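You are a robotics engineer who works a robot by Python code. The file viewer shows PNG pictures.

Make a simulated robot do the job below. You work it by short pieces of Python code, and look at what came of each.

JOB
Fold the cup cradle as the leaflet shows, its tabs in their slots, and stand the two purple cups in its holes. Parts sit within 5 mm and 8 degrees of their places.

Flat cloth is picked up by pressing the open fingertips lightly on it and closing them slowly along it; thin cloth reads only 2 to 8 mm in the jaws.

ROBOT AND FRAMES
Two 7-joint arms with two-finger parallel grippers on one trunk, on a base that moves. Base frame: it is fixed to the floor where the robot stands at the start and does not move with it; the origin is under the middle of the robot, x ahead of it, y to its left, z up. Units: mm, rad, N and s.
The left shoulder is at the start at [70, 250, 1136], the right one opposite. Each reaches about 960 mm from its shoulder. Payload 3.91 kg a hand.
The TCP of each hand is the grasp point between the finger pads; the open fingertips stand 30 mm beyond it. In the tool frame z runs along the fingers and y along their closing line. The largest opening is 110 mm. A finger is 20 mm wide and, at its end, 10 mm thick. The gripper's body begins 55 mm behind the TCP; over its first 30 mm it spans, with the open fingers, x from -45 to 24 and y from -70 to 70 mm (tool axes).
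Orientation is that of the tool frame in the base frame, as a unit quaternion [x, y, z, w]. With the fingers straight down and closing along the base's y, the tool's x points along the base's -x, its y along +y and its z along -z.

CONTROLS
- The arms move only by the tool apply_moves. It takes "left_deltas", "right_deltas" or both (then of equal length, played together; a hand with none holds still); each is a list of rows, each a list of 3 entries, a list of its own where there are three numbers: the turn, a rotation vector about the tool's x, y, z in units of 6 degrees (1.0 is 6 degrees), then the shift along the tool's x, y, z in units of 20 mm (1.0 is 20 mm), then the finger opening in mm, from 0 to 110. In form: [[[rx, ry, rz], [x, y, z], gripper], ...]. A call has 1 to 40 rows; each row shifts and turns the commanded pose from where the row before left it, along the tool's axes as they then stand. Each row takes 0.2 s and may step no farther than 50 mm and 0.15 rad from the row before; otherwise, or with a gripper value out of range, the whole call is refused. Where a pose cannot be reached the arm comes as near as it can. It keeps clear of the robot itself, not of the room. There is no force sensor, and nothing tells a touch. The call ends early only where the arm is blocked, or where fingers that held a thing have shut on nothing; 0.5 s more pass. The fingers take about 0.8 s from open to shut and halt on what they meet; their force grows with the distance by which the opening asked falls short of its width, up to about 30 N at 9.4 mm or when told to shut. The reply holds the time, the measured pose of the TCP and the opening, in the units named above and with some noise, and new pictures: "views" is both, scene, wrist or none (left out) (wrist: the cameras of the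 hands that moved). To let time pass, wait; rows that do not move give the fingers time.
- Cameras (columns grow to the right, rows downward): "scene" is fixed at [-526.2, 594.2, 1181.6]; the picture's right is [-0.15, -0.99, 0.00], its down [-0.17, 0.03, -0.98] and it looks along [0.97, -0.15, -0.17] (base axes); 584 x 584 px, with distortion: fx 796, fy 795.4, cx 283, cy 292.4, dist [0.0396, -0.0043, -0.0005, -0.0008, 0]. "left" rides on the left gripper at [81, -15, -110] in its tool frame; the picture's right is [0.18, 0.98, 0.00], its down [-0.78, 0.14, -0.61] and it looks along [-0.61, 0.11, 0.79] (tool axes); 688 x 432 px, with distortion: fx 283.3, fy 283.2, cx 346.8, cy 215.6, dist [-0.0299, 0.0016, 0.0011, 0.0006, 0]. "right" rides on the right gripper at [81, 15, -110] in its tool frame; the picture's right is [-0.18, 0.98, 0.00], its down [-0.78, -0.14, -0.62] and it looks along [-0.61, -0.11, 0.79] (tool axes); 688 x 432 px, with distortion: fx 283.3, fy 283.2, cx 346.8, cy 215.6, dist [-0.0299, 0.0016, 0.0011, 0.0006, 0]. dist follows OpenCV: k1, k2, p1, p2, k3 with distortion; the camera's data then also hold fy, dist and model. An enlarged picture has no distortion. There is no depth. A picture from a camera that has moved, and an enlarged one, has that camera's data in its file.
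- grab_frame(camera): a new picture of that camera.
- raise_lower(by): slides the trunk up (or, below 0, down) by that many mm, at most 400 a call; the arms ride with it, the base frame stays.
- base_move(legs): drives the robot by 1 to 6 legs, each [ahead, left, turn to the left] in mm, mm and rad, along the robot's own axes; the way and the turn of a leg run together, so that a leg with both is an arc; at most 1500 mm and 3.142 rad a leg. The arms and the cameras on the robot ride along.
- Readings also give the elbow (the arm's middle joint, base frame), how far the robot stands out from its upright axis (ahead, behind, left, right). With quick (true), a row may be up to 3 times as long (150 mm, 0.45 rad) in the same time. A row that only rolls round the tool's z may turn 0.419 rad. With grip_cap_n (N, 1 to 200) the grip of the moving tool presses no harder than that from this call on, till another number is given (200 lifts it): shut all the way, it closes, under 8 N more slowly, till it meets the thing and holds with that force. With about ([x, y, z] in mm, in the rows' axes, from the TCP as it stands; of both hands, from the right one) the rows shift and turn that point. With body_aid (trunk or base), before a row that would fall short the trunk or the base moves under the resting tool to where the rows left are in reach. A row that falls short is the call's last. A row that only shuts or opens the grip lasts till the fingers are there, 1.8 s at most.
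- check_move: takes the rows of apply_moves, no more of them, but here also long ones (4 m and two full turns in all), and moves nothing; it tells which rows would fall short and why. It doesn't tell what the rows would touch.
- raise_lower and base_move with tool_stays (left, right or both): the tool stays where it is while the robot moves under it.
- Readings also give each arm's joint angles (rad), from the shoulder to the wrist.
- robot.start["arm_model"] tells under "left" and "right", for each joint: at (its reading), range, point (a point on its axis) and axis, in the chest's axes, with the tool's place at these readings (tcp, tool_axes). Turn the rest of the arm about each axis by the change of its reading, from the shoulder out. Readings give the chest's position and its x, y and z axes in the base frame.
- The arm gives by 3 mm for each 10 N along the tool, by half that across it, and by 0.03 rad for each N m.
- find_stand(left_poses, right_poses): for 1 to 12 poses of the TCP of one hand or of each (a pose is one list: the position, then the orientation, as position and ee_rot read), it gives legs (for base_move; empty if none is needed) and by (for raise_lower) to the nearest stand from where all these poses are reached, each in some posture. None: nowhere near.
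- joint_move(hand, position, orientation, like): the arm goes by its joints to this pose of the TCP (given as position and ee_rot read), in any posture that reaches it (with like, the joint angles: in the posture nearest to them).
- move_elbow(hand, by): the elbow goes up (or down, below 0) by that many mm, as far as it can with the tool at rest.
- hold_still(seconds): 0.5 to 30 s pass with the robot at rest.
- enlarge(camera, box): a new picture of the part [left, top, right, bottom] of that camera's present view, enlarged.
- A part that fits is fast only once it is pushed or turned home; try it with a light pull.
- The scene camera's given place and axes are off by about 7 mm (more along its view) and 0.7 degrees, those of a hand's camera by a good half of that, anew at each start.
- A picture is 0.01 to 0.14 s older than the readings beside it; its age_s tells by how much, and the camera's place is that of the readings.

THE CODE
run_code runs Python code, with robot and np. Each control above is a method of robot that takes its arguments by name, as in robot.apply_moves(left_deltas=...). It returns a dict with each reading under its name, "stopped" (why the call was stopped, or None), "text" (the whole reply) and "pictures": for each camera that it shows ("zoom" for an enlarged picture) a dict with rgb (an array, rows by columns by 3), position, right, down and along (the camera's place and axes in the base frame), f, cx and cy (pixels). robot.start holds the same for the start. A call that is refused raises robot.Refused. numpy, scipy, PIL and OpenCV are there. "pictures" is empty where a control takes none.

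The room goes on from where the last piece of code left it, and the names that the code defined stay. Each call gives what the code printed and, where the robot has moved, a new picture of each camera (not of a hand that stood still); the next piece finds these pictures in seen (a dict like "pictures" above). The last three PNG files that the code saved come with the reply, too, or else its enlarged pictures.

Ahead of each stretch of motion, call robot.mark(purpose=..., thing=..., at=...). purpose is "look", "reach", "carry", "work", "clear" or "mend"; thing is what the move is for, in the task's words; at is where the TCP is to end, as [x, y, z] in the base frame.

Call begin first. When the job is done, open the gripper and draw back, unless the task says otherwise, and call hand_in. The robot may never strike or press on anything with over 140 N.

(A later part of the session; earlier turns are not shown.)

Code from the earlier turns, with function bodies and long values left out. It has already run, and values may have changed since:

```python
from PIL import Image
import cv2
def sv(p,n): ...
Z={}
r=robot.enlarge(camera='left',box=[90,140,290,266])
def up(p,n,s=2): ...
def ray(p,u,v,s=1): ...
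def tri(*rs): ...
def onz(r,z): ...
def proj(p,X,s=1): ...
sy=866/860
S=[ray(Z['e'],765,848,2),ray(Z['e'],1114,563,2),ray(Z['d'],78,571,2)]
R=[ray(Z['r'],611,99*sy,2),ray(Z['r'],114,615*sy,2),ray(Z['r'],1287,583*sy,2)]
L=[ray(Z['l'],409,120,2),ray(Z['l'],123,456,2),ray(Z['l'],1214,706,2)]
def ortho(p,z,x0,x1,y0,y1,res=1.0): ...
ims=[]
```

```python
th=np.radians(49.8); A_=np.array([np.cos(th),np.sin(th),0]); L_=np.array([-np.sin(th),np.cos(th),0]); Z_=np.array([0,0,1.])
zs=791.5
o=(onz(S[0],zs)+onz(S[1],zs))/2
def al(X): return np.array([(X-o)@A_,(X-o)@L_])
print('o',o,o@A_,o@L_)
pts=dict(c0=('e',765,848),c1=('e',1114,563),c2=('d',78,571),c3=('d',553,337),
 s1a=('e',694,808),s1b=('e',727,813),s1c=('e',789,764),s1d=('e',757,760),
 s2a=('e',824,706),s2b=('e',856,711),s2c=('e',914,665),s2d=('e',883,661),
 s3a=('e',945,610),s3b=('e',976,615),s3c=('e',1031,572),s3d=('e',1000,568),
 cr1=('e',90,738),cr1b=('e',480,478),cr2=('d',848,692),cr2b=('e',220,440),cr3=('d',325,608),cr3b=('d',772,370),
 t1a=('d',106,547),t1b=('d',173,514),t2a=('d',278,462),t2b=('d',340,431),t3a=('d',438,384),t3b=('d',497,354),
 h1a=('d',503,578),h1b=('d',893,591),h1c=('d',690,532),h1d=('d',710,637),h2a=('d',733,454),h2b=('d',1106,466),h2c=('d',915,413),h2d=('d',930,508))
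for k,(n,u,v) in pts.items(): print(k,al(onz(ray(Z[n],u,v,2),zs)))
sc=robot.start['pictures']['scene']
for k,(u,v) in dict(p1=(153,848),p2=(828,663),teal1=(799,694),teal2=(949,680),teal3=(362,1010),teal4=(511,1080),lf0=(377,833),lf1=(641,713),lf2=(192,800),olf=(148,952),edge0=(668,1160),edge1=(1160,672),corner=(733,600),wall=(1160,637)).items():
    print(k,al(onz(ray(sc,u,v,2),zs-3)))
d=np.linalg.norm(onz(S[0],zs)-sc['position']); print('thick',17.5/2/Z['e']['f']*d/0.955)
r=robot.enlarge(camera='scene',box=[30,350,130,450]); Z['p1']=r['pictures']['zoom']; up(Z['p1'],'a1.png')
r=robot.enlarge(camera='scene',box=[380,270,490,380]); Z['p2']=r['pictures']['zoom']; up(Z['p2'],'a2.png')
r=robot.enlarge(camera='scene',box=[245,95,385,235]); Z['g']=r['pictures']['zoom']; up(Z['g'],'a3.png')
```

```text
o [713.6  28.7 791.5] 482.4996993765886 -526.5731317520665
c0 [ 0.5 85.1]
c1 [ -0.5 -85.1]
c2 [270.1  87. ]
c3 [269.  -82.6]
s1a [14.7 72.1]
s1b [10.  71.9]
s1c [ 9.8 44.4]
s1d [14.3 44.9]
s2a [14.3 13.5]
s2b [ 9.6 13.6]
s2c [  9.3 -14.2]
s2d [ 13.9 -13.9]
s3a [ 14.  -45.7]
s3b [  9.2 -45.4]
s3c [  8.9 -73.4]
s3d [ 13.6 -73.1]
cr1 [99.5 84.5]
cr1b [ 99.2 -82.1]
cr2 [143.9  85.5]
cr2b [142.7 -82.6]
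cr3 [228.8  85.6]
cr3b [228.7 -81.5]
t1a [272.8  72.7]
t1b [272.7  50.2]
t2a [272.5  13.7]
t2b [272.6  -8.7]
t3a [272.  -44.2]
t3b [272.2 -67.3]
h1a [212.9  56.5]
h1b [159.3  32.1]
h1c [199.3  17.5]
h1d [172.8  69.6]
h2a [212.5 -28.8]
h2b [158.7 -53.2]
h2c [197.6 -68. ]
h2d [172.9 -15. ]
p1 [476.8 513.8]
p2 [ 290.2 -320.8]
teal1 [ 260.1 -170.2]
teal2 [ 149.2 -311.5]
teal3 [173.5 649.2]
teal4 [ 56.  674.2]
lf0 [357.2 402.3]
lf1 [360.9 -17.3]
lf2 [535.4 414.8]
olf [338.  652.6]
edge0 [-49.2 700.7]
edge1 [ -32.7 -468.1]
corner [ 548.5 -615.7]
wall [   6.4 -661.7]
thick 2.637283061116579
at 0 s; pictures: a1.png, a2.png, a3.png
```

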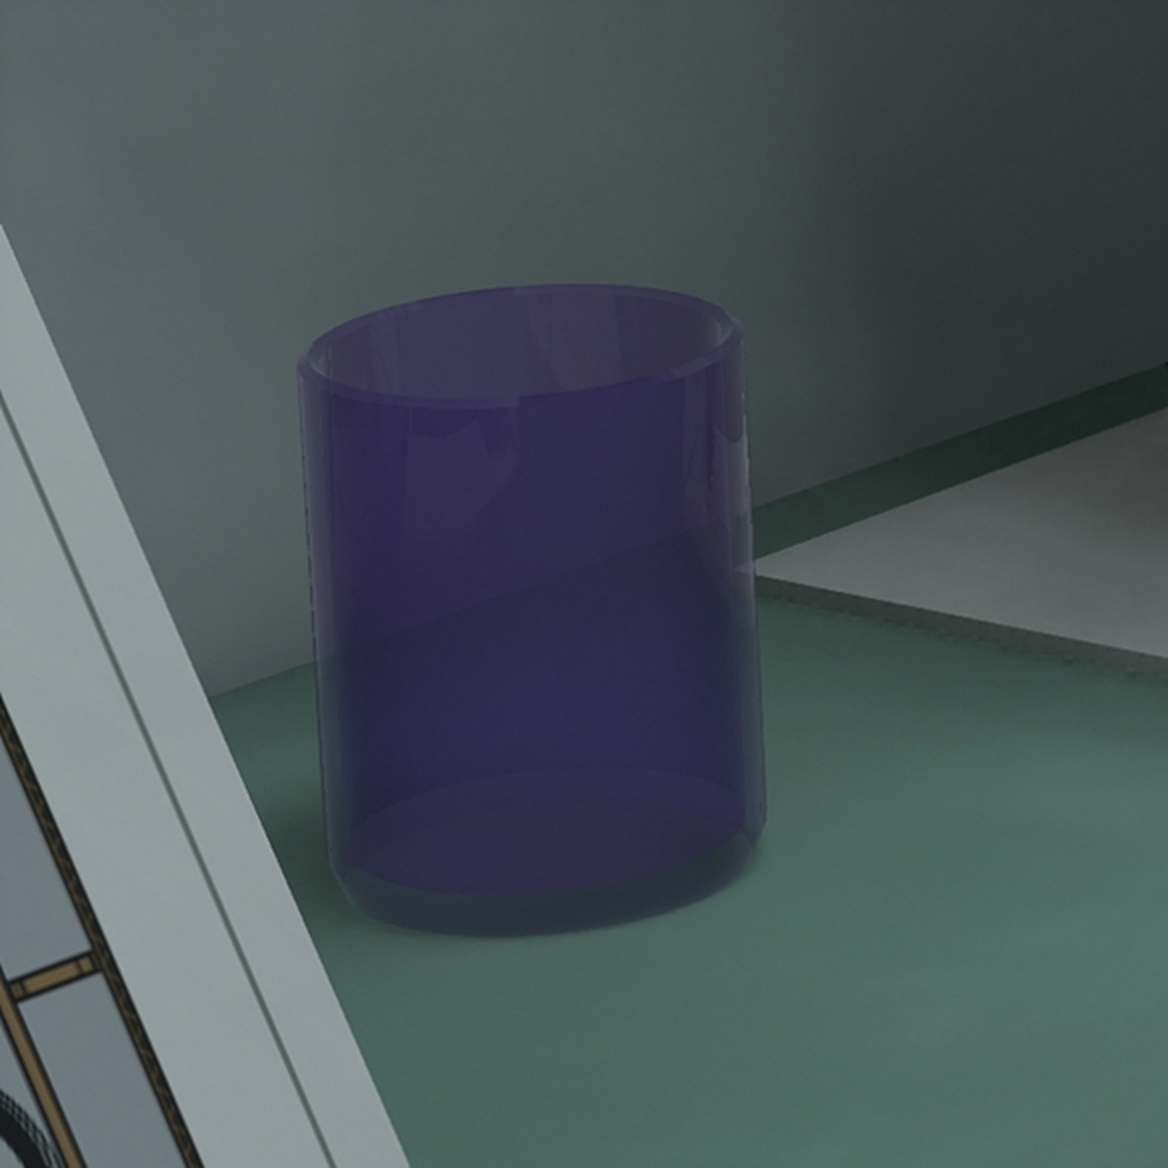

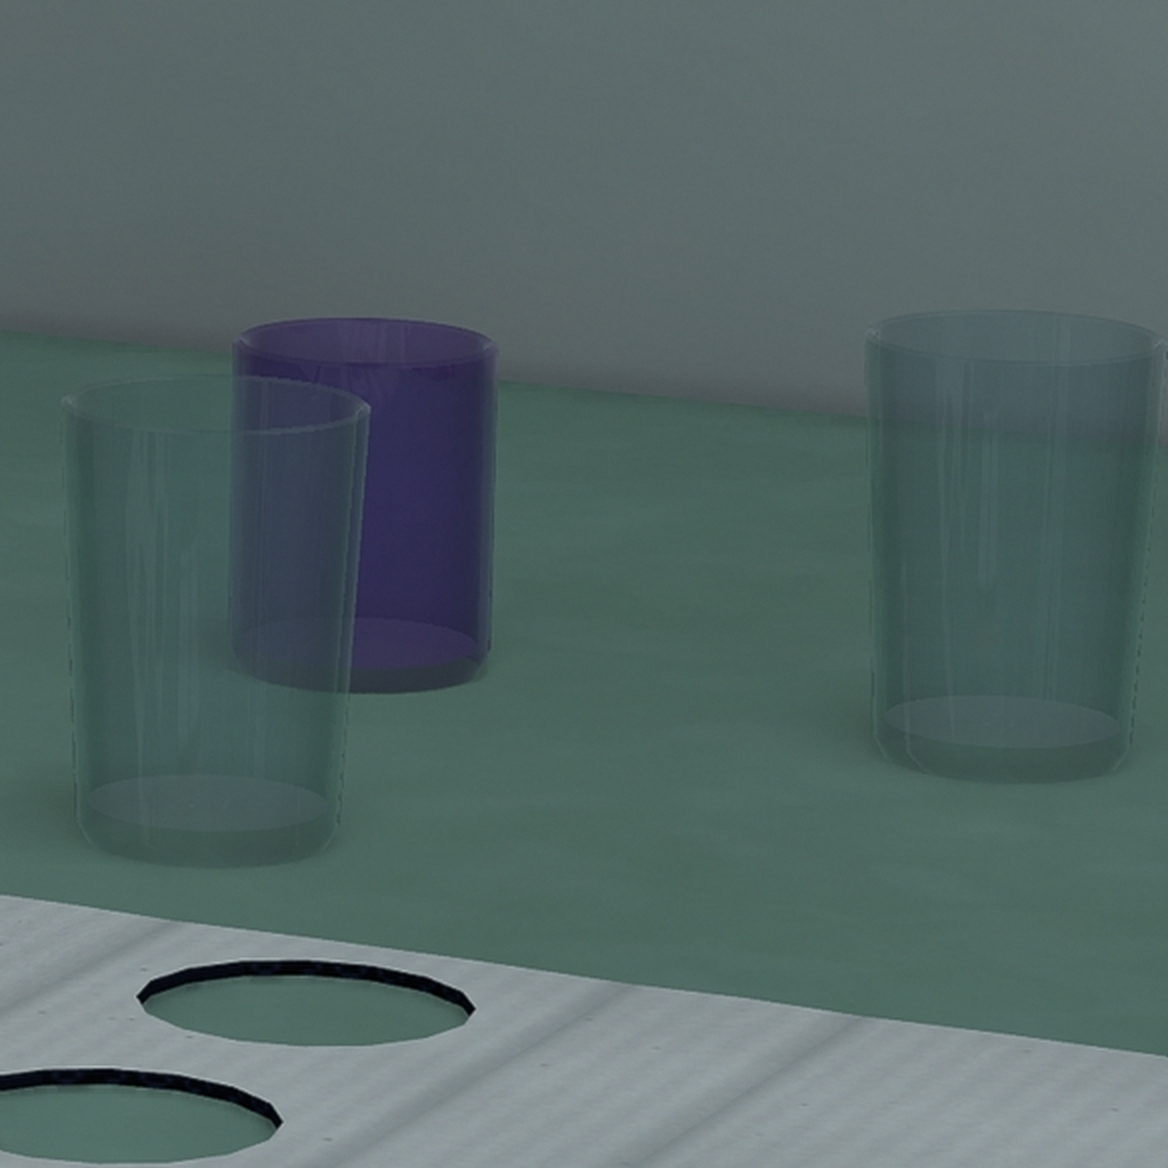

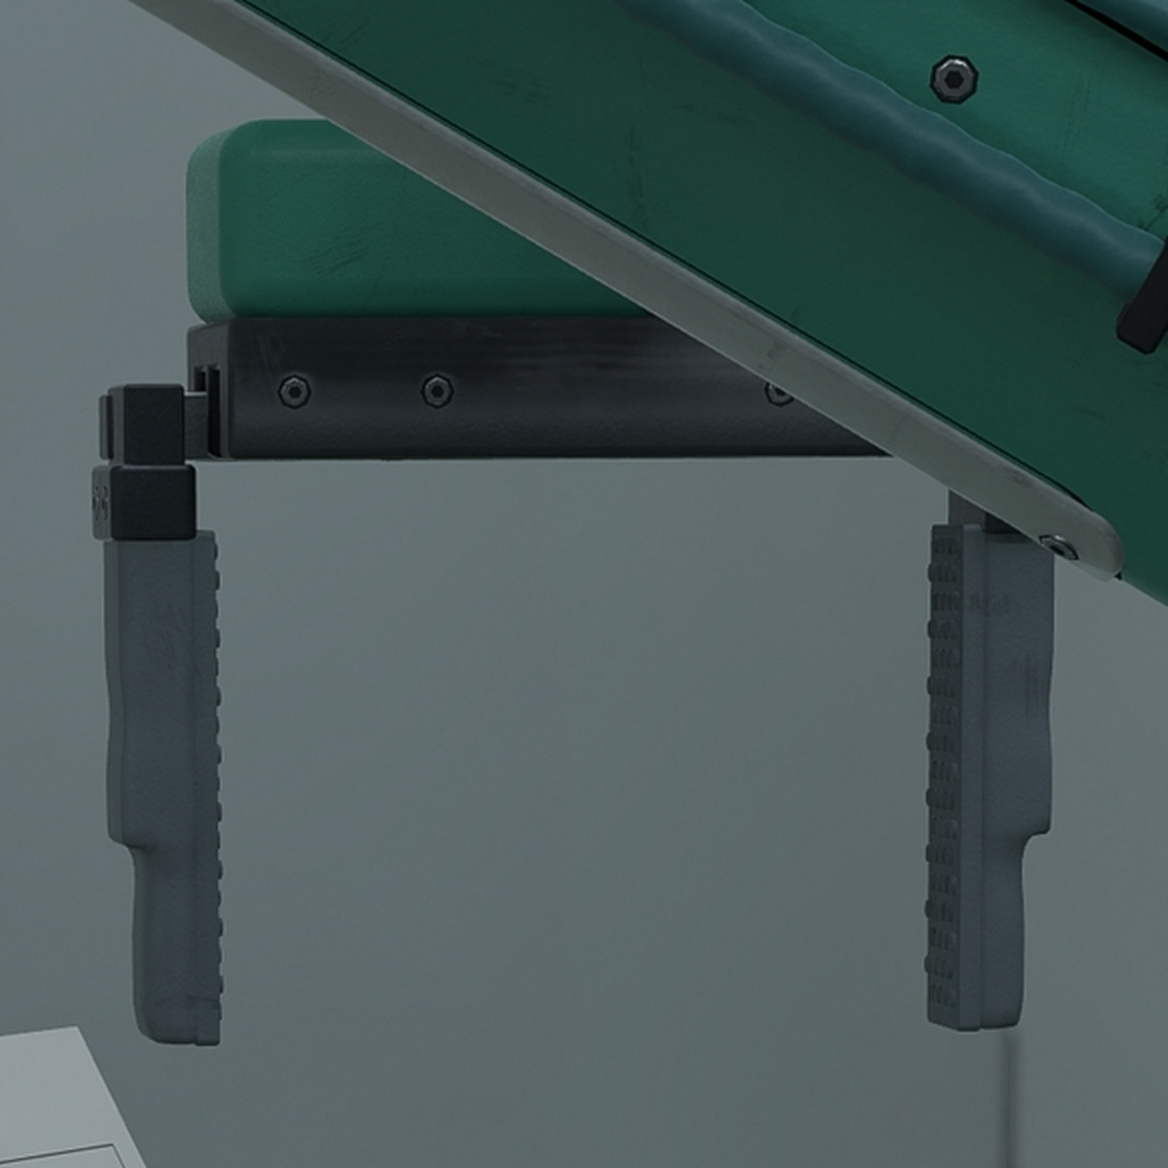

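```python
print('shelf foot',al(onz(ray(robot.start['pictures']['right'],95,92),0)), 'leg',al(onz(ray(robot.start['pictures']['right'],323,183),0)))
o0=np.array([715,32,0.]); tgt=o0-420*A_+40*L_
V=np.array([[np.sin(th),-(1-np.cos(th))],[1-np.cos(th),np.sin(th)]])/th
v=np.linalg.solve(V,tgt[:2]); print(tgt,v)
robot.mark(purpose='reach',thing='cup cradle',at=[float(x) for x in tgt+568*A_-106*L_+1033*Z_])
st=robot.base_move(legs=[[float(v[0]),float(v[1]),float(th)]]); print(st['text'])
```

```text
shelf foot [-954.4 -636.5] leg [  12.2 -564.3]
[ 413.4 -263.     0. ] [ 272.7 -425.8]
t: 3.4
left_position: [393.3, 342.3, 1140.1]
left_ee_rot: [-0.422, 0.907, -0.001, 0.0]
left_grip_width: 110.1
left_joint angles: [-0.211, 2.107, 0.433, 1.976, 2.121, -1.522, 0.567]
left_elbow: [41.3, 211.4, 1339.1]
right_position: [856.4, 95.4, 1033.7]
right_ee_rot: [-0.421, 0.907, -0.001, -0.001]
right_grip_width: 110.0
right_joint angles: [1.449, 0.506, -1.176, 1.759, -1.618, 1.92, -1.916]
right_elbow: [1013.4, -220.5, 1101.1]
trunk travel left (down, up): [-571.0, 369.0]
robot x, y, heading: [409.6, -272.9, 0.87]
stands out: [619.0, 290.0, 677.0, 506.0]
chest position: [411.5, -266.9, 1135.4]
chest axes: [[0.645, 0.7642, -0.0037], [-0.7642, 0.645, -0.0007], [0.0019, 0.0033, 1.0]]
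at 3 s; pictures: scene, right, left
```

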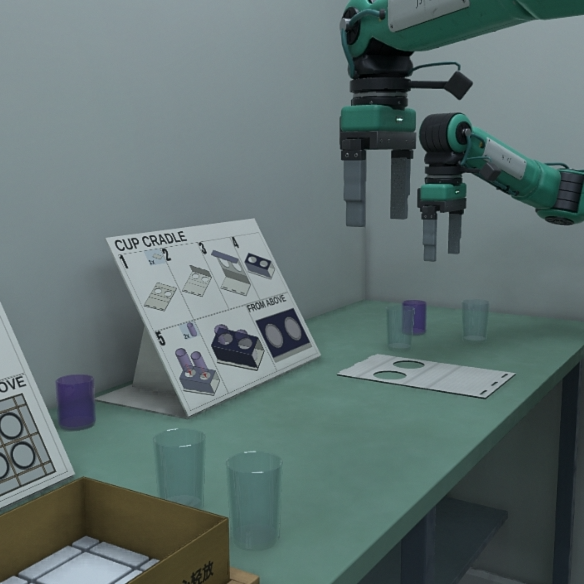

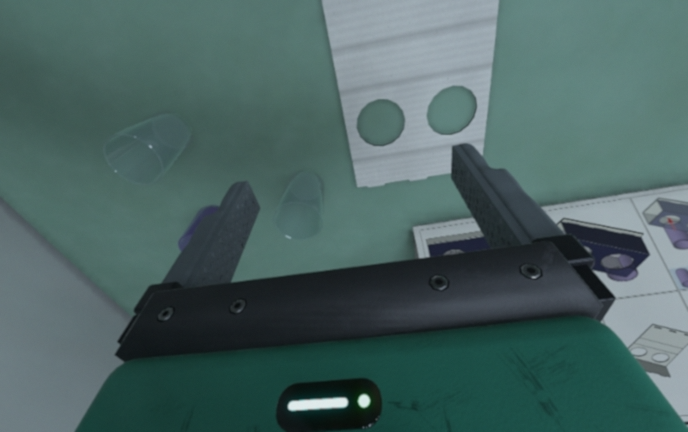

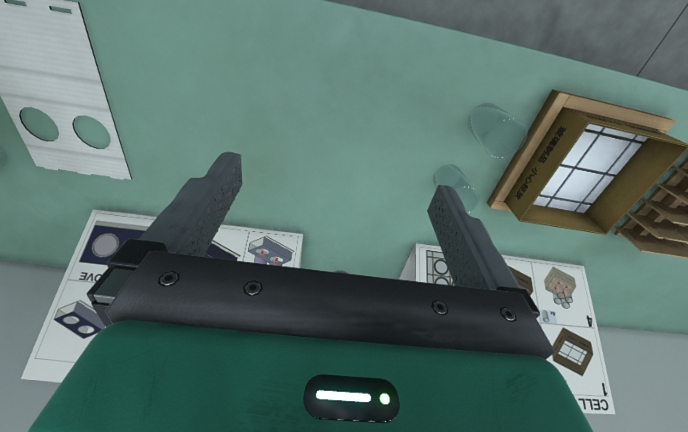

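```python
F1=dict(seen)
def zoom(cam,box,key,fn=None,s=2):
    r=robot.enlarge(camera=cam,box=[int(b) for b in box]); Z[key]=r['pictures']['zoom']; Z[key]['cam']=cam; up(Z[key],fn or key+'.png',s); return r
r=zoom('right',[300,50,540,200],'r2'); print(r.keys())
zoom('left',[0,0,300,190],'l2')
zoom('scene',[300,0,580,280],'g2')
r=robot.grab_frame(camera='right'); print(r.keys(), r['text'])
for k in ('r2','l2'): print({a:b for a,b in Z[k].items() if a!='rgb'})
print(r['pictures']['right']['position'],F1['right']['position'])
```

```text
dict_keys(['stopped', 'text', '2.80 times; it has an f, cx and cy of its own', 'pictures'])
dict_keys(['stopped', 'text', 'taken', 'pictures']) taken
{'position': array([ 793.2,   44.8, 1144.5]), 'right': array([-0.6,  0.8, -0. ]), 'down': array([0.6, 0.5, 0.6]), 'along': array([ 0.5,  0.4, -0.8]), 'f': 794.1, 'cx': 133.0, 'cy': 476.9, 'age_s': 0.088, 'cam': 'right'}
{'position': array([ 352.5,  270.1, 1250.2]), 'right': array([-0.9,  0.5, -0. ]), 'down': array([0.4, 0.7, 0.6]), 'along': array([ 0.3,  0.5, -0.8]), 'f': 595.8, 'cx': 783.9, 'cy': 487.0, 'age_s': 0.087, 'cam': 'left'}
[ 793.2   44.8 1144.5] [ 793.2   44.8 1144.5]
at 3 s; pictures: r2.png, l2.png, g2.png
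```

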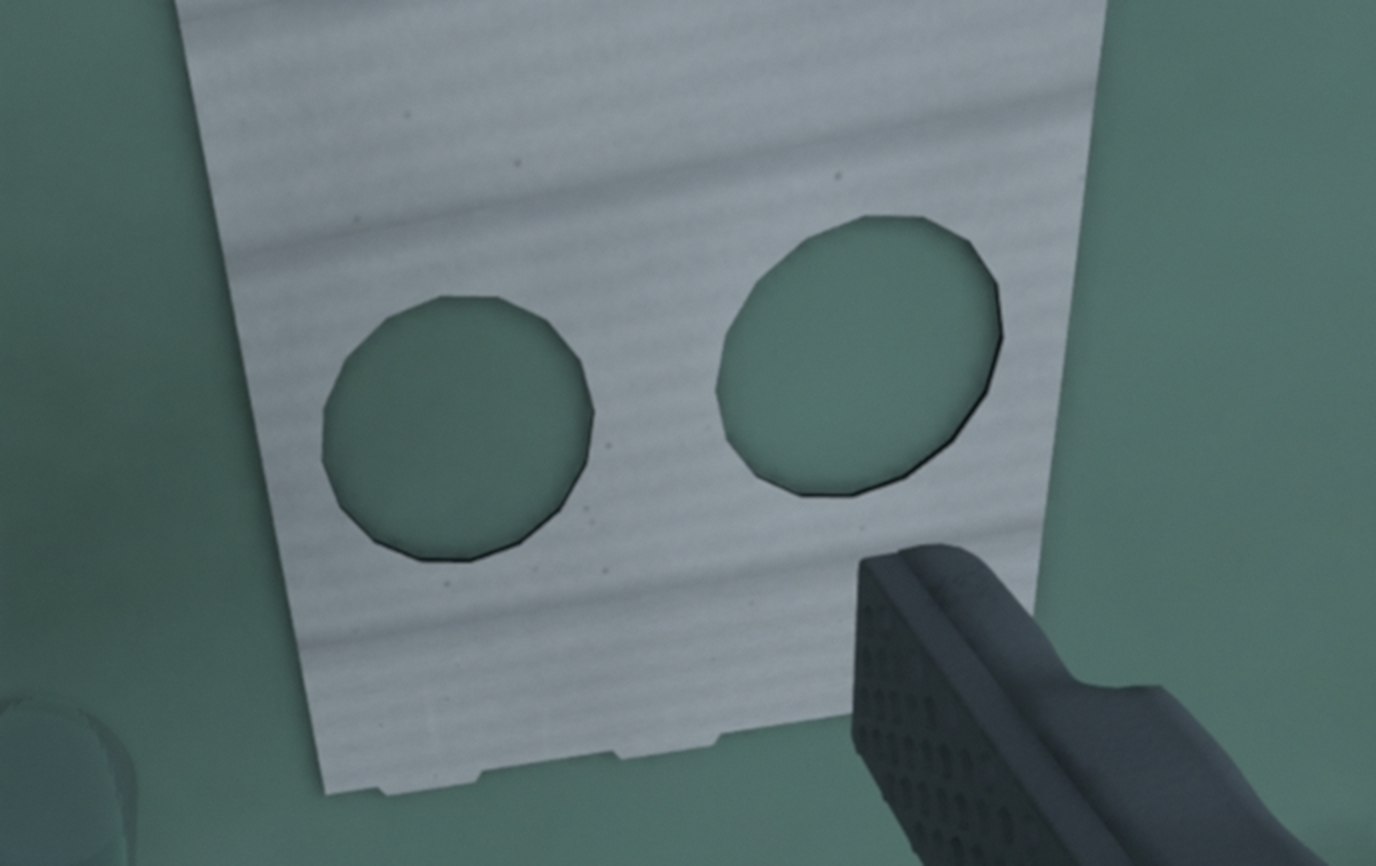

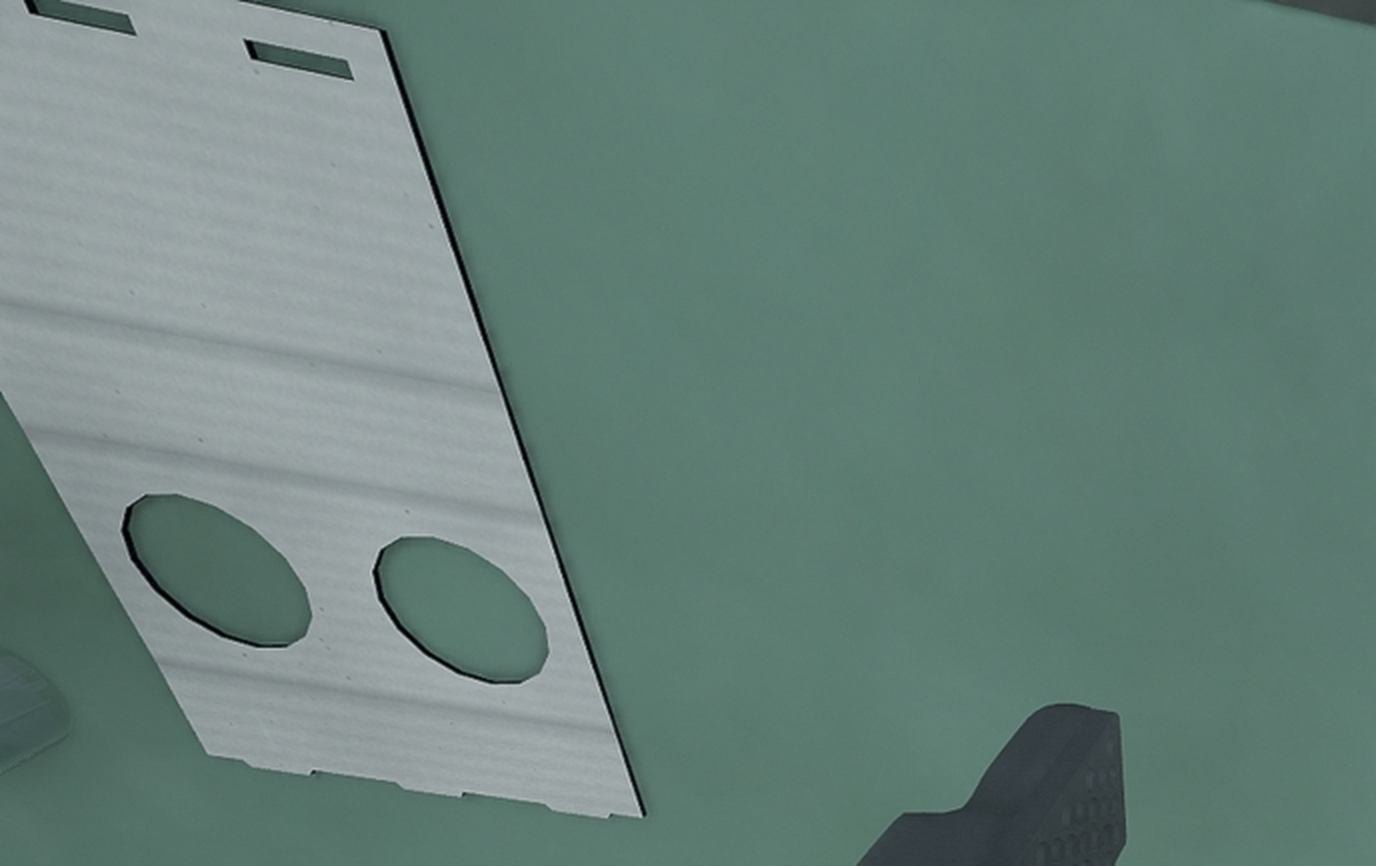

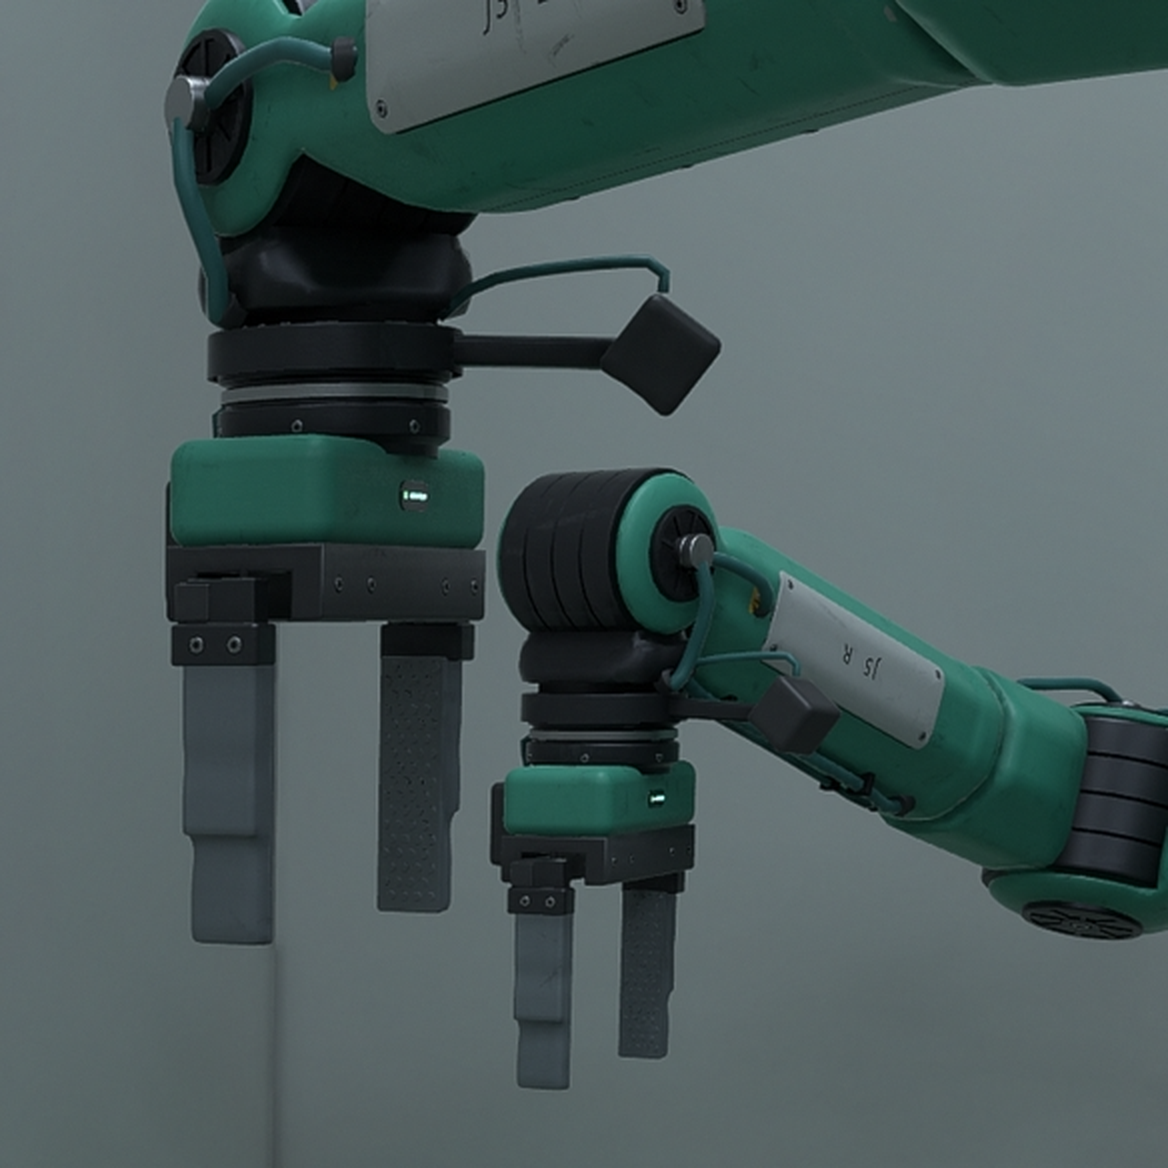

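```python
zoom('left',[175,140,290,212],'lf0');zoom('left',[385,172,500,244],'lf1');zoom('right',[190,165,305,237],'rf0');zoom('right',[405,130,520,202],'rf1')
im=np.vstack([np.hstack([Z['lf0']['rgb'][:430],Z['lf1']['rgb'][:430]]),np.hstack([Z['rf0']['rgb'][:430],Z['rf1']['rgb'][:430]])])
import os
for k in ('lf0','lf1','rf0','rf1'): os.remove(k+'.png'); print(Z[k]['rgb'].shape)
Image.fromarray(im).save('a.png')
from scipy.spatial.transform import Rotation as Ro
for s_ in (robot.start,st):
  for h in ('left','right'):
    p=s_['pictures'][h] if s_ is robot.start else F1[h]
    Rt=Ro.from_quat(s_[h+'_ee_rot']).as_matrix()
    print(h,s_[h+'_position'],s_[h+'_ee_rot'],Rt.T@(p['position']-s_[h+'_position']),[np.round(Rt.T@p[k],4).tolist() for k in('right','down','along')])
```

```text
(433, 688, 3)
(433, 688, 3)
(433, 688, 3)
(433, 688, 3)
left [457.0, 407.2, 1138.8] [-0.001, 1.0, 0.0, 0.0] [  80.4  -16.  -111.9] [[0.1766, 0.9843, 0.0012], [-0.7755, 0.1398, -0.6157], [-0.6062, 0.1079, 0.788]]
right [568.3, -106.2, 1032.8] [0.0, 1.0, -0.001, -0.001] [  80.8   15.  -111. ] [[-0.1783, 0.984, -0.0015], [-0.7754, -0.1415, -0.6155], [-0.6058, -0.1086, 0.7881]]
left [393.3, 342.3, 1140.1] [-0.422, 0.907, -0.001, 0.0] [  81.6  -15.5 -110. ] [[0.1778, 0.9841, -0.0009], [-0.7758, 0.1397, -0.6153], [-0.6053, 0.1101, 0.7884]]
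right [856.4, 95.4, 1033.7] [-0.421, 0.907, -0.001, -0.001] [  79.7   15.5 -110.6] [[-0.177, 0.9843, 0.0001], [-0.7754, -0.1394, -0.6157], [-0.6061, -0.1091, 0.7879]]
at 3 s; pictures: a.png
```

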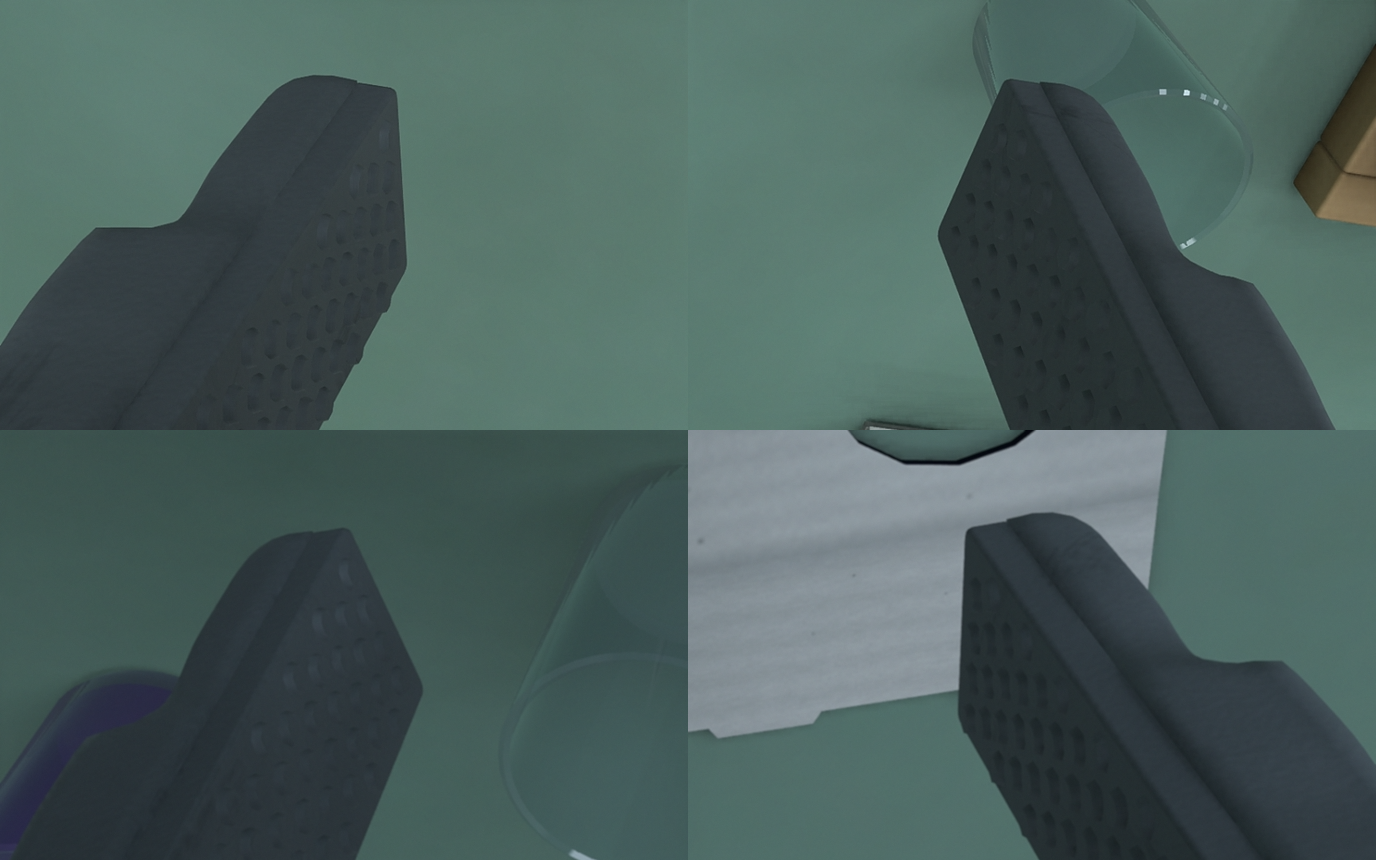

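```python
from scipy.optimize import least_squares
def camR(p): 
    U,_,Vt=np.linalg.svd(np.stack([p['right'],p['down'],p['along']],1)); return U@Vt
def orth(M): U,_,Vt=np.linalg.svd(M); return U@Vt
MR={'left':orth(np.array([[0.1774,0.9842,0],[-0.7755,0.14,-0.6156],[-0.6058,0.109,0.788]]).T),'right':orth(np.array([[-0.1774,0.9842,0],[-0.7755,-0.14,-0.6156],[-0.6058,-0.109,0.788]]).T)}
MP={'left':np.array([80.7,-15.3,-110.4]),'right':np.array([80.7,15.3,-110.4])}
for k in 'abcde': Z[k]['cam']='scene'
for k in ('g','p1','p2'): Z[k]['cam']='scene'
Z['r']['cam']='right';Z['l']['cam']='left'
def nrm(k,u,v,s):
    p=Z[k]; return np.array([((u+.5)/s-.5-p['cx'])/p['f'],((v+.5)/s-.5-p['cy'])/p['f']])
OB=[]
for k in ('c0','c1','c2','c3','s1a','s1b','s1c','s1d','s2a','s2b','s2c','s2d','s3a','s3b','s3c','s3d','t1a','t1b','t2a','t2b','t3a','t3b'):
    n,u,v=pts[k]; OB.append((n,k,nrm(n,u,v,2)))
for n,d in dict(r=dict(c0=(611,99*sy),c1=(114,615*sy),c2=(1287,583*sy),s1a=(610,176*sy),s1b=(598,167*sy),s1c=(500,265*sy),s1d=(513,274*sy),s3a=(250,537*sy),s3c=(169,601*sy)),
   l=dict(c0=(409,120),c1=(123,456),c2=(1214,706),s1a=(436,185),s1b=(419,173),s1c=(367,232),s1d=(385,243),s2a=(330,305),s2b=(314,294),s2c=(267,347),s2d=(284,358),s3a=(234,415),s3b=(217,405),s3c=(174,454),s3d=(191,464)),
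   r2=dict(c3=(325,795),t3b=(387,796),t3a=(476,782),t2b=(622,759),t2a=(714,745),h2i=(594,411),h1i=(715,391),h2o=(322,459),h1o=(1003,336)),
   l2=dict(c0=(379,30),c2=(642,817),c3=(207,753),s1a=(354,80),s1b=(347,60),s1c=(243,39),s1d=(251,58),s2a=(137,36))).items():
    for k,(u,v) in d.items(): OB.append((n,k,nrm(n,u,v,2)))
FO=[('lf0',(10,-1),397,87),('lf0',(-10,-1),407,266),('lf1',(10,1),318,77),('lf1',(-10,1),249,236),('rf0',(10,-1),349,96),('rf0',(-10,-1),424,260),('rf1',(10,1),278,97),('rf1',(-10,1),270,287)]
SO=[('g','l',(10,1),220,1045),('g','l',(10,-1),958,1031),('g','l',(-10,-1),927,1022),('g2','l2',(-10,-1),378,910),('g2','l2',(10,-1),441,912),('g2','r2',(-10,-1),618,1056),('g2','r2',(10,-1),661,1058)]
def bpt(k,g):
    W,E,a0,a1,sl,sh,T,thf,ha,hl,hr=g
    if k[0]=='c': return [(0,W),(0,-W),(E,W),(E,-W)][int(k[1])]
    if k[0]=='s':
        c=(2-int(k[1]))*sl; return dict(a=(a1,c+sh),b=(a0,c+sh),c=(a0,c-sh),d=(a1,c-sh))[k[2]]
    if k[0]=='t':
        c=(2-int(k[1]))*sl; return (T,c+thf*(1 if k[2]=='a' else -1))
    s=1 if k[1]=='1' else -1
    return dict(i=(ha,s*(hl-hr)),o=(ha,s*(hl+hr)),f=(ha+hr,s*hl),n=(ha-hr,s*hl))[k[2]]
def ba():
    views=sorted({o_[0] for o_ in OB if Z[o_[0]]['cam']!='scene'})
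    def un(x):
        return dict(scene=x[0:6],left=x[6:12],right=x[12:18]),x[18:22],x[22:33],x[33],{v:x[34+6*i:40+6*i] for i,v in enumerate(views)}
    def res(x):
        C,B,g,e,Vw=un(x); out=[]
        def nom(k):
            p=Z[k];Rc=camR(p);t=np.array(p['position'])
            if k in Vw: t=t+Vw[k][:3];Rc=Ro.from_rotvec(Vw[k][3:]).as_matrix()@Rc
            return Rc,t
        NM={k:nom(k) for k in {o_[0] for o_ in OB}|{'g','g2'}}
        CR={k:Ro.from_rotvec(c[3:]).as_matrix() for k,c in C.items()}
        def pj(cam,Xc):
            q=CR[cam].T@(Xc-C[cam][:3]); return q[:2]/q[2]
        Rb=Ro.from_rotvec([0,0,B[3]]).as_matrix()
        for n,k,m in OB:
            Rc,t=NM[n]; X=B[:3]+Rb@np.array([*bpt(k,g),0]); cam=Z[n]['cam']
            out+=list((pj(cam,Rc.T@(X-t))-m)/(0.0002 if cam=='scene' else 0.001))
        for n,(fx,sg),u,v in FO:
            cam=Z[n]['cam']; out+=list((pj(cam,MR[cam].T@(np.array([fx,sg*(55+e),30])-MP[cam]))-nrm(n,u,v,1))/0.0012)
        for n,hv,(fx,sg),u,v in SO:
            cam=Z[hv]['cam'];Rc,t=NM[hv];X=t+Rc@MR[cam].T@(np.array([fx,sg*(55+e),30])-MP[cam]);Rs,ts=NM[n]
            out+=list((pj('scene',Rs.T@(X-ts))-nrm(n,u,v,2))/0.0004)
        out+=list(C['scene']/[5,5,8,.008,.008,.008])
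        for h in('left','right'): out+=list(C[h]/[2.5,2.5,4,.0045,.0045,.0045])
        for v in Vw.values(): out+=list(v/[.6,.6,.6,.0012,.0012,.0012])
        out.append((e-.3)/.3)
        return np.array(out)
    x0=np.zeros(34+6*len(views));x0[18:22]=[715,32,795,th];x0[22:33]=[85,269.5,9.5,14.2,58.7,14,272.5,11.3,186,42.5,29.5]
    s=least_squares(res,x0,x_scale='jac',loss='soft_l1',f_scale=2); sd=np.sqrt(np.diag(np.linalg.inv(s.jac.T@s.jac)))
    C,B,g,e,Vw=un(s.x)
    print('rms',np.sqrt(np.mean(s.fun**2)),'max',abs(s.fun).max())
    for k,c in C.items(): print(k,c[:3],np.degrees(c[3:]).round(2).tolist())
    print('B',B[:3],np.degrees(B[3]),sd[18:21]);print('g',g,e)
    for k,c in Vw.items(): print(k,c[:3],np.degrees(c[3:]).round(2).tolist())
    return C,B,g
CAL,B,G=ba()
```

```text
rms 0.537224926724282 max 2.117289391422028
scene [ 2.7 -8.9  0.4] [0.09, -0.33, 0.29]
left [ 3.9 -3.6 -2.3] [-0.01, 0.15, 0.16]
right [-1.3 -1.1  3.3] [0.07, -0.3, 0.4]
B [710.8  37.5 802.7] 49.58968730347992 [0.7 0.5 0.7]
g [ 84.1 270.1   9.4  14.1  58.1  13.9 273.3  11.1 185.8  42.   29.4] 0.917495030841567
l [ 0.   0.3 -0.5] [0.03, 0.02, -0.01]
l2 [-0.1  0.1  0.3] [0.01, -0.01, 0.01]
r [0.2 0.1 0.3] [-0.01, -0.03, 0.02]
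r2 [-0.1 -0.4 -0.2] [-0.05, 0.02, -0.01]
at 3 s; pictures: none, as the robot has not moved
```

```python
def fix(p,cam=None):
    cam=cam or p['cam']; c=CAL[cam]; Rc=camR(p); q=dict(p); q['position']=np.array(p['position'])+Rc@c[:3]
    R2=Rc@Ro.from_rotvec(c[3:]).as_matrix(); 
    q['position']=RB.T@(q['position']-OBk); R2=RB.T@R2
    q['right'],q['down'],q['along']=R2.T; return q
OBk=np.array([B[0],B[1],800.]); RB=Ro.from_rotvec([0,0,B[3]]).as_matrix()
from scipy.ndimage import map_coordinates,gaussian_filter1d
for n,p in dict(r=fix(F1['right'],'right'),r2=fix(Z['r2']),l2=fix(Z['l2'])).items():
    aa=np.arange(85,245,.25); prof=[]
    g_=p['rgb'].mean(2)
    for a in aa:
        P=np.array([[a,l,2.7] for l in list(range(-10,11,2))+[74,76,78,80,-74,-76,-78,-80]]); uv=proj(p,P); prof.append(map_coordinates(g_,[uv[:,1],uv[:,0]],order=1,cval=np.nan).mean())
    prof=gaussian_filter1d(np.array(prof),4)
    print(n,[aa[(abs(aa-c)<5)][np.argmin(prof[abs(aa-c)<5])] for c in (99.4,143.3,228.7)])
scf=fix(sc,'scene'); lf=fix(F1['left'],'left'); rf=fix(F1['right'],'right')
for k,(u,v) in dict(p1=(153,848),p2=(828,663),teal1=(799,694),teal2=(949,680),teal3=(362,1010),teal4=(511,1080),lf0=(377,833),lf1=(641,713),lf2=(192,800),olf=(148,952),edge0=(668,1160),edge1=(1160,672),corner=(733,600),wall=(1160,637)).items():
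    print(k,onz(ray(scf,u,v,2),0))
print('leaf top right',tri(ray(scf,508,437,2),ray(lf,22,379)))
o_,d_=ray(scf,212,475,2); print(o_+d_*(400-o_[1])/d_[1])
AM=robot.start['arm_model']
def fk(h,q,chest=None):
    m=AM[h];Rm=np.eye(3);t=np.zeros(3);P=[];Ax=[]
    for i in range(7):
        p=np.array(m['point'][i]);a=np.array(m['axis'][i]);a=a/np.linalg.norm(a)
        P.append(Rm@p+t);Ax.append(Rm@a)
        Ri=cv2.Rodrigues(a*(q[i]-m['at'][i]))[0]; t=t+Rm@(p-Ri@p); Rm=Rm@Ri
    cR,cp=chest or CH
    return cR@(Rm@np.array(m['tcp'])+t)+cp, cR@Rm@orth(np.array(m['tool_axes']).T), np.array(P)@cR.T+cp, np.array(Ax)@cR.T
def chest(s): return RB.T@orth(np.array(s['chest axes']).T), RB.T@(np.array(s['chest position'])-OBk)
def meas(s,h): return RB.T@(np.array(s[h+'_position'])-OBk), RB.T@Ro.from_quat(s[h+'_ee_rot']).as_matrix()
CH=chest(st); print(CH[1])
for h in('left','right'): print(fk(h,st[h+'_joint angles'])[0],meas(st,h)[0])
```

```text
r [np.float64(99.75), np.float64(142.5), np.float64(230.0)]
r2 [np.float64(94.5), np.float64(142.75), np.float64(230.25)]
l2 [np.float64(94.5), np.float64(142.0), np.float64(229.25)]
p1 [476.8 507.7   0. ]
p2 [ 292.4 -319.4    0. ]
teal1 [ 261.3 -170.1    0. ]
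teal2 [ 150.9 -307.9    0. ]
teal3 [169.5 643.5   0. ]
teal4 [ 51.3 668.5   0. ]
lf0 [356.2 397.1   0. ]
lf1 [362.  -19.9   0. ]
lf2 [536.7 408.6   0. ]
olf [335.5 646.6   0. ]
edge0 [-54.2 694.8   0. ]
edge1 [ -29.7 -458.9    0. ]
corner [ 554.4 -615.7    0. ]
wall [  10.5 -649.6    0. ]
leaf top right (array([504.1,  -3.7, 265.8]), [0.4, 0.4])
[507.4 400.  264.2]
[-425.7   30.6  335.4]
[ 22.4 436.8 341.7] [ 26.3 439.3 340.1]
[135.2 -75.5 235.1] [138.5 -73.3 233.7]
at 3 s; pictures: none, as the robot has not moved
```

```python
ea,el,ez=np.eye(3); D=np.radians
C1,C2,C3=99.0,142.3,229.5; HZ=1.35
def dirv(d): return np.array([np.cos(D(d)),0,np.sin(D(d))])
def crease3(c1,c2): return np.array([C1,0,HZ])+(C2-C1)*dirv(c1)+(C3-C2)*dirv(c1+c2)
def side(P3,psi,phi,sx,r=26,l=68,nof=0):
    # fingertip centre r from crease 3 along the flap, at lateral l; sx=+1: camera on the crease side
    t=dirv(psi);n=dirv(psi+90); z=-el*np.cos(D(phi))+t*np.sin(D(phi)); x=sx*(-el*np.sin(D(phi))-t*np.cos(D(phi)))
    return P3+r*t+l*el+nof*n-30*z, np.stack([x,np.cross(z,x),z],1)
def swivel(h,P):
    S_,E_,W_=P[1],P[3],P[5];u=(W_-S_)/np.linalg.norm(W_-S_);out=np.cross(ez,u)*(1 if h=='left' else -1);out/=np.linalg.norm(out);upv=ez-u*u[2];upv/=np.linalg.norm(upv)
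    return np.degrees(np.arctan2((E_-S_)@upv,(E_-S_)@out))
def ik(h,pose,q0,sw):
    def f(q):
        p,Rm,P,_=fk(h,q); return np.r_[(p-pose[0])/200,cv2.Rodrigues(pose[1].T@Rm)[0].ravel(),D(swivel(h,P)-sw)]
    s=least_squares(f,q0); return s.x,np.abs(s.fun).max()
np.set_printoptions(precision=2,suppress=True,linewidth=160)
qL=np.array(st['left_joint angles']); qR=np.array(st['right_joint angles'])
print(swivel('left',fk('left',qL)[2]),swivel('right',fk('right',qR)[2]))
for sx,p0,p1 in((1,-40,22),(-1,-25,40)):
  for sw in(-30,0,30):
    print('sx',sx,'sw',sw); q=qL.copy()
    for c1,c2,psi,phi in[(0,0,45,p0),(0,0,90,p0),(45,10,145,p0),(90,10,190,p0),(90,10,190,0),(90,10,190,p1),(90,50,230,p1),(90,90,270,p1)]:
        q,e=ik('left',side(crease3(c1,c2),psi,phi,sx),q,sw)
        qq=q.copy()
        if qq[5]>0: qq[4]+=np.pi;qq[5]*=-1;qq[6]+=np.pi
        qq[4]%=2*np.pi; qq[6]=(qq[6]+np.pi)%(2*np.pi)-np.pi
        print('  ',psi,phi,qq,round(e,3),fk('left',q)[2][3].round())
```

```text
19.720163924186636 -17.643343927039236
sx 1 sw -30
   45 -40 [-2.02  2.93  2.09  0.66  2.07 -1.68 -0.84] 0.0 [ -1. 349. 173.]
   90 -40 [-2.19  2.64  2.15  1.4   1.7  -1.15 -0.99] 0.0 [-64. 460. 135.]
   145 -40 [-2.45  2.41  2.25  2.07  0.92 -0.66 -0.97] 0.0 [-155.  536.  107.]
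   190 -40 [-2.81  2.33  2.21  2.26  5.51 -0.22 -0.23] 0.0 [-259.  560.   68.]
   190 0 [-2.63  2.38  2.35  1.94  2.31 -0.76 -3.1 ] 0.0 [-203.  547.   83.]
   190 22 [-2.42  2.48  2.25  1.71  2.4  -1.2  -3.13] 0.0 [-137.  515.  102.]
   230 22 [-2.55  2.4   2.3   1.94  2.05 -1.06  2.7 ] 0.0 [-181.  541.   91.]
   270 22 [-2.73  2.36  2.33  2.03  1.73 -0.83  2.14] 0.0 [-231.  550.   71.]
sx 1 sw 0
   45 -40 [-1.86  2.89  1.55  0.66  2.56 -1.55 -0.95] 0.0 [ 15. 362. 223.]
   90 -40 [-1.83  2.55  1.55  1.4   2.17 -0.82 -1.14] 0.0 [-31. 489. 247.]
   145 -40 [-1.85  2.27  1.52  2.07  0.49 -0.34 -0.22] 0.0 [-100.  574.  259.]
   190 -40 [-2.12  2.22  1.4   2.26  5.1  -0.65  0.43] 0.0 [-145.  588.  199.]
   190 0 [-2.04  2.21  1.58  1.94  3.13 -0.56  2.52] 0.0 [-135.  590.  220.]
   190 22 [-1.94  2.35  1.56  1.71  2.92 -1.    2.75] 0.0 [-86. 552. 230.]
   230 22 [-1.98  2.25  1.56  1.94  2.58 -0.73  2.31] 0.0 [-118.  580.  230.]
   270 22 [-2.11  2.2   1.55  2.03  2.26 -0.41  1.82] 0.0 [-146.  591.  204.]
sx 1 sw 30
   45 -40 [-1.7   2.93  1.02  0.66  3.06 -1.49 -1.12] 0.0 [ 29. 347. 273.]
   90 -40 [-1.47  2.65  0.95  1.4   2.9  -0.62 -1.57] 0.0 [ -1. 455. 359.]
   145 -40 [-1.29  2.45  0.82  2.07  5.66 -0.38  1.2 ] 0.0 [-53. 525. 411.]
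   190 -40 [-1.55  2.45  0.71  2.25  5.13 -1.1   0.67] 0.0 [-46. 527. 329.]
   190 0 [-1.45  2.37  0.81  1.94  3.95 -0.75  1.84] 0.0 [-66. 550. 356.]
   190 22 [-1.46  2.48  0.88  1.71  3.5  -1.03  2.27] 0.0 [-37. 514. 359.]
   230 22 [-1.42  2.41  0.82  1.94  3.41 -0.66  1.61] 0.0 [-57. 538. 369.]
   270 22 [-1.52  2.38  0.79  2.03  3.78 -0.34  0.48] 0.0 [-62. 547. 338.]
sx -1 sw -30
   45 -25 [-2.13  2.81  2.12  0.84  2.23 -1.46  2.32] 0.0 [-30. 394. 140.]
   90 -25 [-2.27  2.62  2.18  1.34  1.98 -1.04  1.9 ] 0.0 [-83. 467. 117.]
   145 -25 [-2.48  2.41  2.29  1.93  1.6  -0.56  1.51] 0.0 [-162.  538.  103.]
   190 -25 [-2.81  2.33  2.34  2.16  2.01 -0.19  0.23] 0.0 [-256.  561.   71.]
   190 0 [-2.63  2.38  2.35  1.94  2.31 -0.76  0.04] 0.0 [-203.  547.   83.]
   190 40 [-2.27  2.6   2.16  1.51  2.43 -1.53 -0.01] 0.0 [-85. 474. 119.]
   230 40 [-2.36  2.47  2.22  1.87  1.97 -1.33 -0.31] 0.0 [-125.  516.  114.]
   270 40 [-2.56  2.39  2.24  2.11  1.4  -1.05 -0.6 ] 0.0 [-185.  542.   89.]
sx -1 sw 0
   45 -25 [-1.92  2.76  1.56  0.84  2.74 -1.33  2.14] 0.0 [ -6. 412. 205.]
   90 -25 [-1.91  2.52  1.56  1.34  2.56 -0.78  1.63] 0.0 [-44. 496. 222.]
   145 -25 [-1.91  2.26  1.55  1.93  2.39 -0.14  0.99] 0.0 [-108.  577.  245.]
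   190 -25 [-2.14  2.16  1.53  2.16  4.51 -0.33 -2.08] 0.0 [-161.  602.  206.]
   190 0 [-2.04  2.21  1.58  1.94  3.13 -0.57 -0.62] 0.0 [-135.  590.  220.]
   190 40 [-1.87  2.5   1.54  1.51  2.84 -1.35 -0.34] 0.0 [-44. 504. 237.]
   230 40 [-1.84  2.35  1.53  1.87  2.38 -0.97 -0.58] 0.0 [-77. 551. 255.]
   270 40 [-1.94  2.26  1.49  2.11  1.6  -0.58 -0.56] 0.0 [-112.  577.  236.]
sx -1 sw 30
   45 -25 [-1.71  2.82  1.01  0.84  3.28 -1.3   1.91] 0.0 [ 18. 393. 270.]
   90 -25 [-1.56  2.62  0.95  1.34  3.32 -0.71  1.14] 0.0 [ -6. 466. 327.]
   145 -25 [-1.36  2.42  0.82  1.93  4.53 -0.38 -0.9 ] 0.0 [-56. 535. 388.]
   190 -25 [-1.5   2.36  0.74  2.16  4.78 -0.8  -2.14] 0.0 [-69. 554. 342.]
   190 0 [-1.45  2.37  0.81  1.94  3.95 -0.75 -1.31] 0.0 [-66. 550. 357.]
   190 40 [-1.48  2.62  0.93  1.51  3.31 -1.33 -0.72] 0.0 [ -8. 468. 355.]
   230 40 [-1.34  2.5   0.86  1.87  3.01 -0.77 -1.09] 0.0 [-37. 508. 397.]
   270 40 [-1.38  2.45  0.79  2.11  2.34 -0.13 -1.09] 0.0 [-49. 526. 383.]
at 3 s; pictures: none, as the robot has not moved
```

```python
from scipy.spatial.transform import Slerp
import itertools
def boxp(x,y,z): return np.array(list(itertools.product(x,y,z)),float)
def handpts(h,w):
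    s=-1 if h=='left' else 1
    P=[boxp((-10,10),(-w/2-10,-w/2,w/2,w/2+10),(30,0)),boxp((-12,12),(-w/2-15,w/2+15),(0,-55)),boxp((-24,24),(-57,57),(-55,-100)),boxp((-45,),(-18,18),(-55,-92)),
       np.array([[x,s*y,z] for x,z in((107,-121),(92,-103),(76,-118),(92,-137)) for y in(2,32)]),boxp((-40,40),(-40,40),(-160,-220))]
    return np.vstack(P)
def clear(h,pose,w):
    P=handpts(h,w)@pose[1].T+pose[0]
    lfl=((357-P[:,0])*np.cos(D(28.5))+P[:,2]*np.sin(D(28.5)))
    return dict(tip=P[:16,2].min().round(1),body=P[16:,2].min().round(1),leaf=lfl.min().round(1),lmin=P[24:,1].min().round(),lmax=P[24:,1].max().round())
def W(p): return [float(x) for x in RB@np.asarray(p)+OBk]
def Q(Rm): return [float(x) for x in Ro.from_matrix(RB@Rm).as_quat()]
def toB(q): q=q.copy();q[0]+=np.pi;q[1]=np.pi-q[1];q[2]-=np.pi;return q
P30=np.array([C3,0,HZ])
scoop=side(P30,45,-28,-1,r=27,l=62,nof=25-HZ); print(scoop[0],clear('left',scoop,50))
pre=(scoop[0]+[-10,70,60],scoop[1])
q1,e=ik('left',pre,toB(np.array([-2.13,2.81,2.12,0.84,2.23,-1.46,2.32])),-30); print(q1,e)
for s in np.linspace(0,1,11):
    p,Rm,P,_=fk('left',qL+(q1-qL)*s); print(p.round(),P[3].round(),clear('left',(p,Rm),110))
def hold(a=52,l=-69,elev=30,press=0):
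    z=el*np.cos(D(elev))-ez*np.sin(D(elev)); x=el*np.sin(D(elev))+ez*np.cos(D(elev))
    return np.array([a,l,2.7-press])-30*z+10*x, np.stack([x,np.cross(z,x),z],1)
RD=np.stack([-ea,el,-ez],1)
q,e=ik('right',(np.array([186,0,30]),RD),qR,-10);print(q,e)
q,e=ik('right',hold(),q,-10);print(q,e,clear('right',hold(),24))
```

```text
[241.83  88.49  47.12] {'tip': np.float64(6.2), 'body': np.float64(10.1), 'leaf': np.float64(46.0), 'lmin': np.float64(126.0), 'lmax': np.float64(302.0)}
[ 1.02  0.51 -0.94  1.1   2.23 -1.53  2.49] 1.3578856660511146e-08
[ 22. 437. 342.] [-300.  620.  539.] {'tip': np.float64(311.6), 'body': np.float64(341.6), 'leaf': np.float64(433.6), 'lmin': np.float64(380.0), 'lmax': np.float64(494.0)}
[ 26. 490. 330.] [-330.  650.  486.] {'tip': np.float64(288.9), 'body': np.float64(317.5), 'leaf': np.float64(410.9), 'lmin': np.float64(439.0), 'lmax': np.float64(579.0)}
[ 30. 530. 303.] [-346.  670.  425.] {'tip': np.float64(252.1), 'body': np.float64(278.3), 'leaf': np.float64(383.2), 'lmin': np.float64(484.0), 'lmax': np.float64(659.0)}
[ 41. 552. 263.] [-346.  679.  362.] {'tip': np.float64(208.9), 'body': np.float64(231.9), 'leaf': np.float64(347.4), 'lmin': np.float64(520.0), 'lmax': np.float64(710.0)}
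[ 60. 552. 217.] [-331.  677.  299.] {'tip': np.float64(166.6), 'body': np.float64(186.4), 'leaf': np.float64(302.7), 'lmin': np.float64(544.0), 'lmax': np.float64(732.0)}
[ 88. 529. 172.] [-301.  665.  243.] {'tip': np.float64(131.7), 'body': np.float64(148.5), 'leaf': np.float64(251.7), 'lmin': np.float64(547.0), 'lmax': np.float64(723.0)}
[122. 484. 134.] [-260.  642.  197.] {'tip': np.float64(108.3), 'body': np.float64(122.5), 'leaf': np.float64(200.2), 'lmin': np.float64(514.0), 'lmax': np.float64(694.0)}
[159. 420. 107.] [-209.  609.  165.] {'tip': np.float64(72.8), 'body': np.float64(83.1), 'leaf': np.float64(155.1), 'lmin': np.float64(454.0), 'lmax': np.float64(638.0)}
[192. 340.  95.] [-155.  567.  147.] {'tip': np.float64(49.6), 'body': np.float64(56.9), 'leaf': np.float64(119.7), 'lmin': np.float64(379.0), 'lmax': np.float64(561.0)}
[218. 251.  96.] [-100.  517.  146.] {'tip': np.float64(41.1), 'body': np.float64(46.6), 'leaf': np.float64(95.4), 'lmin': np.float64(292.0), 'lmax': np.float64(469.0)}
[232. 158. 107.] [-50. 461. 160.] {'tip': np.float64(45.0), 'body': np.float64(50.1), 'leaf': np.float64(83.4), 'lmin': np.float64(196.0), 'lmax': np.float64(372.0)}
[ 1.3   0.33 -1.47  1.47 -1.83  1.55 -2.  ] 3.5681011922861215e-10
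[ 0.78  0.97 -1.19  1.95 -1.19  0.73 -1.09] 1.1670803701235854e-09 {'tip': np.float64(2.7), 'body': np.float64(14.9), 'leaf': np.float64(233.7), 'lmin': np.float64(-301.0), 'lmax': np.float64(-126.0)}
at 3 s; pictures: none, as the robot has not moved
```

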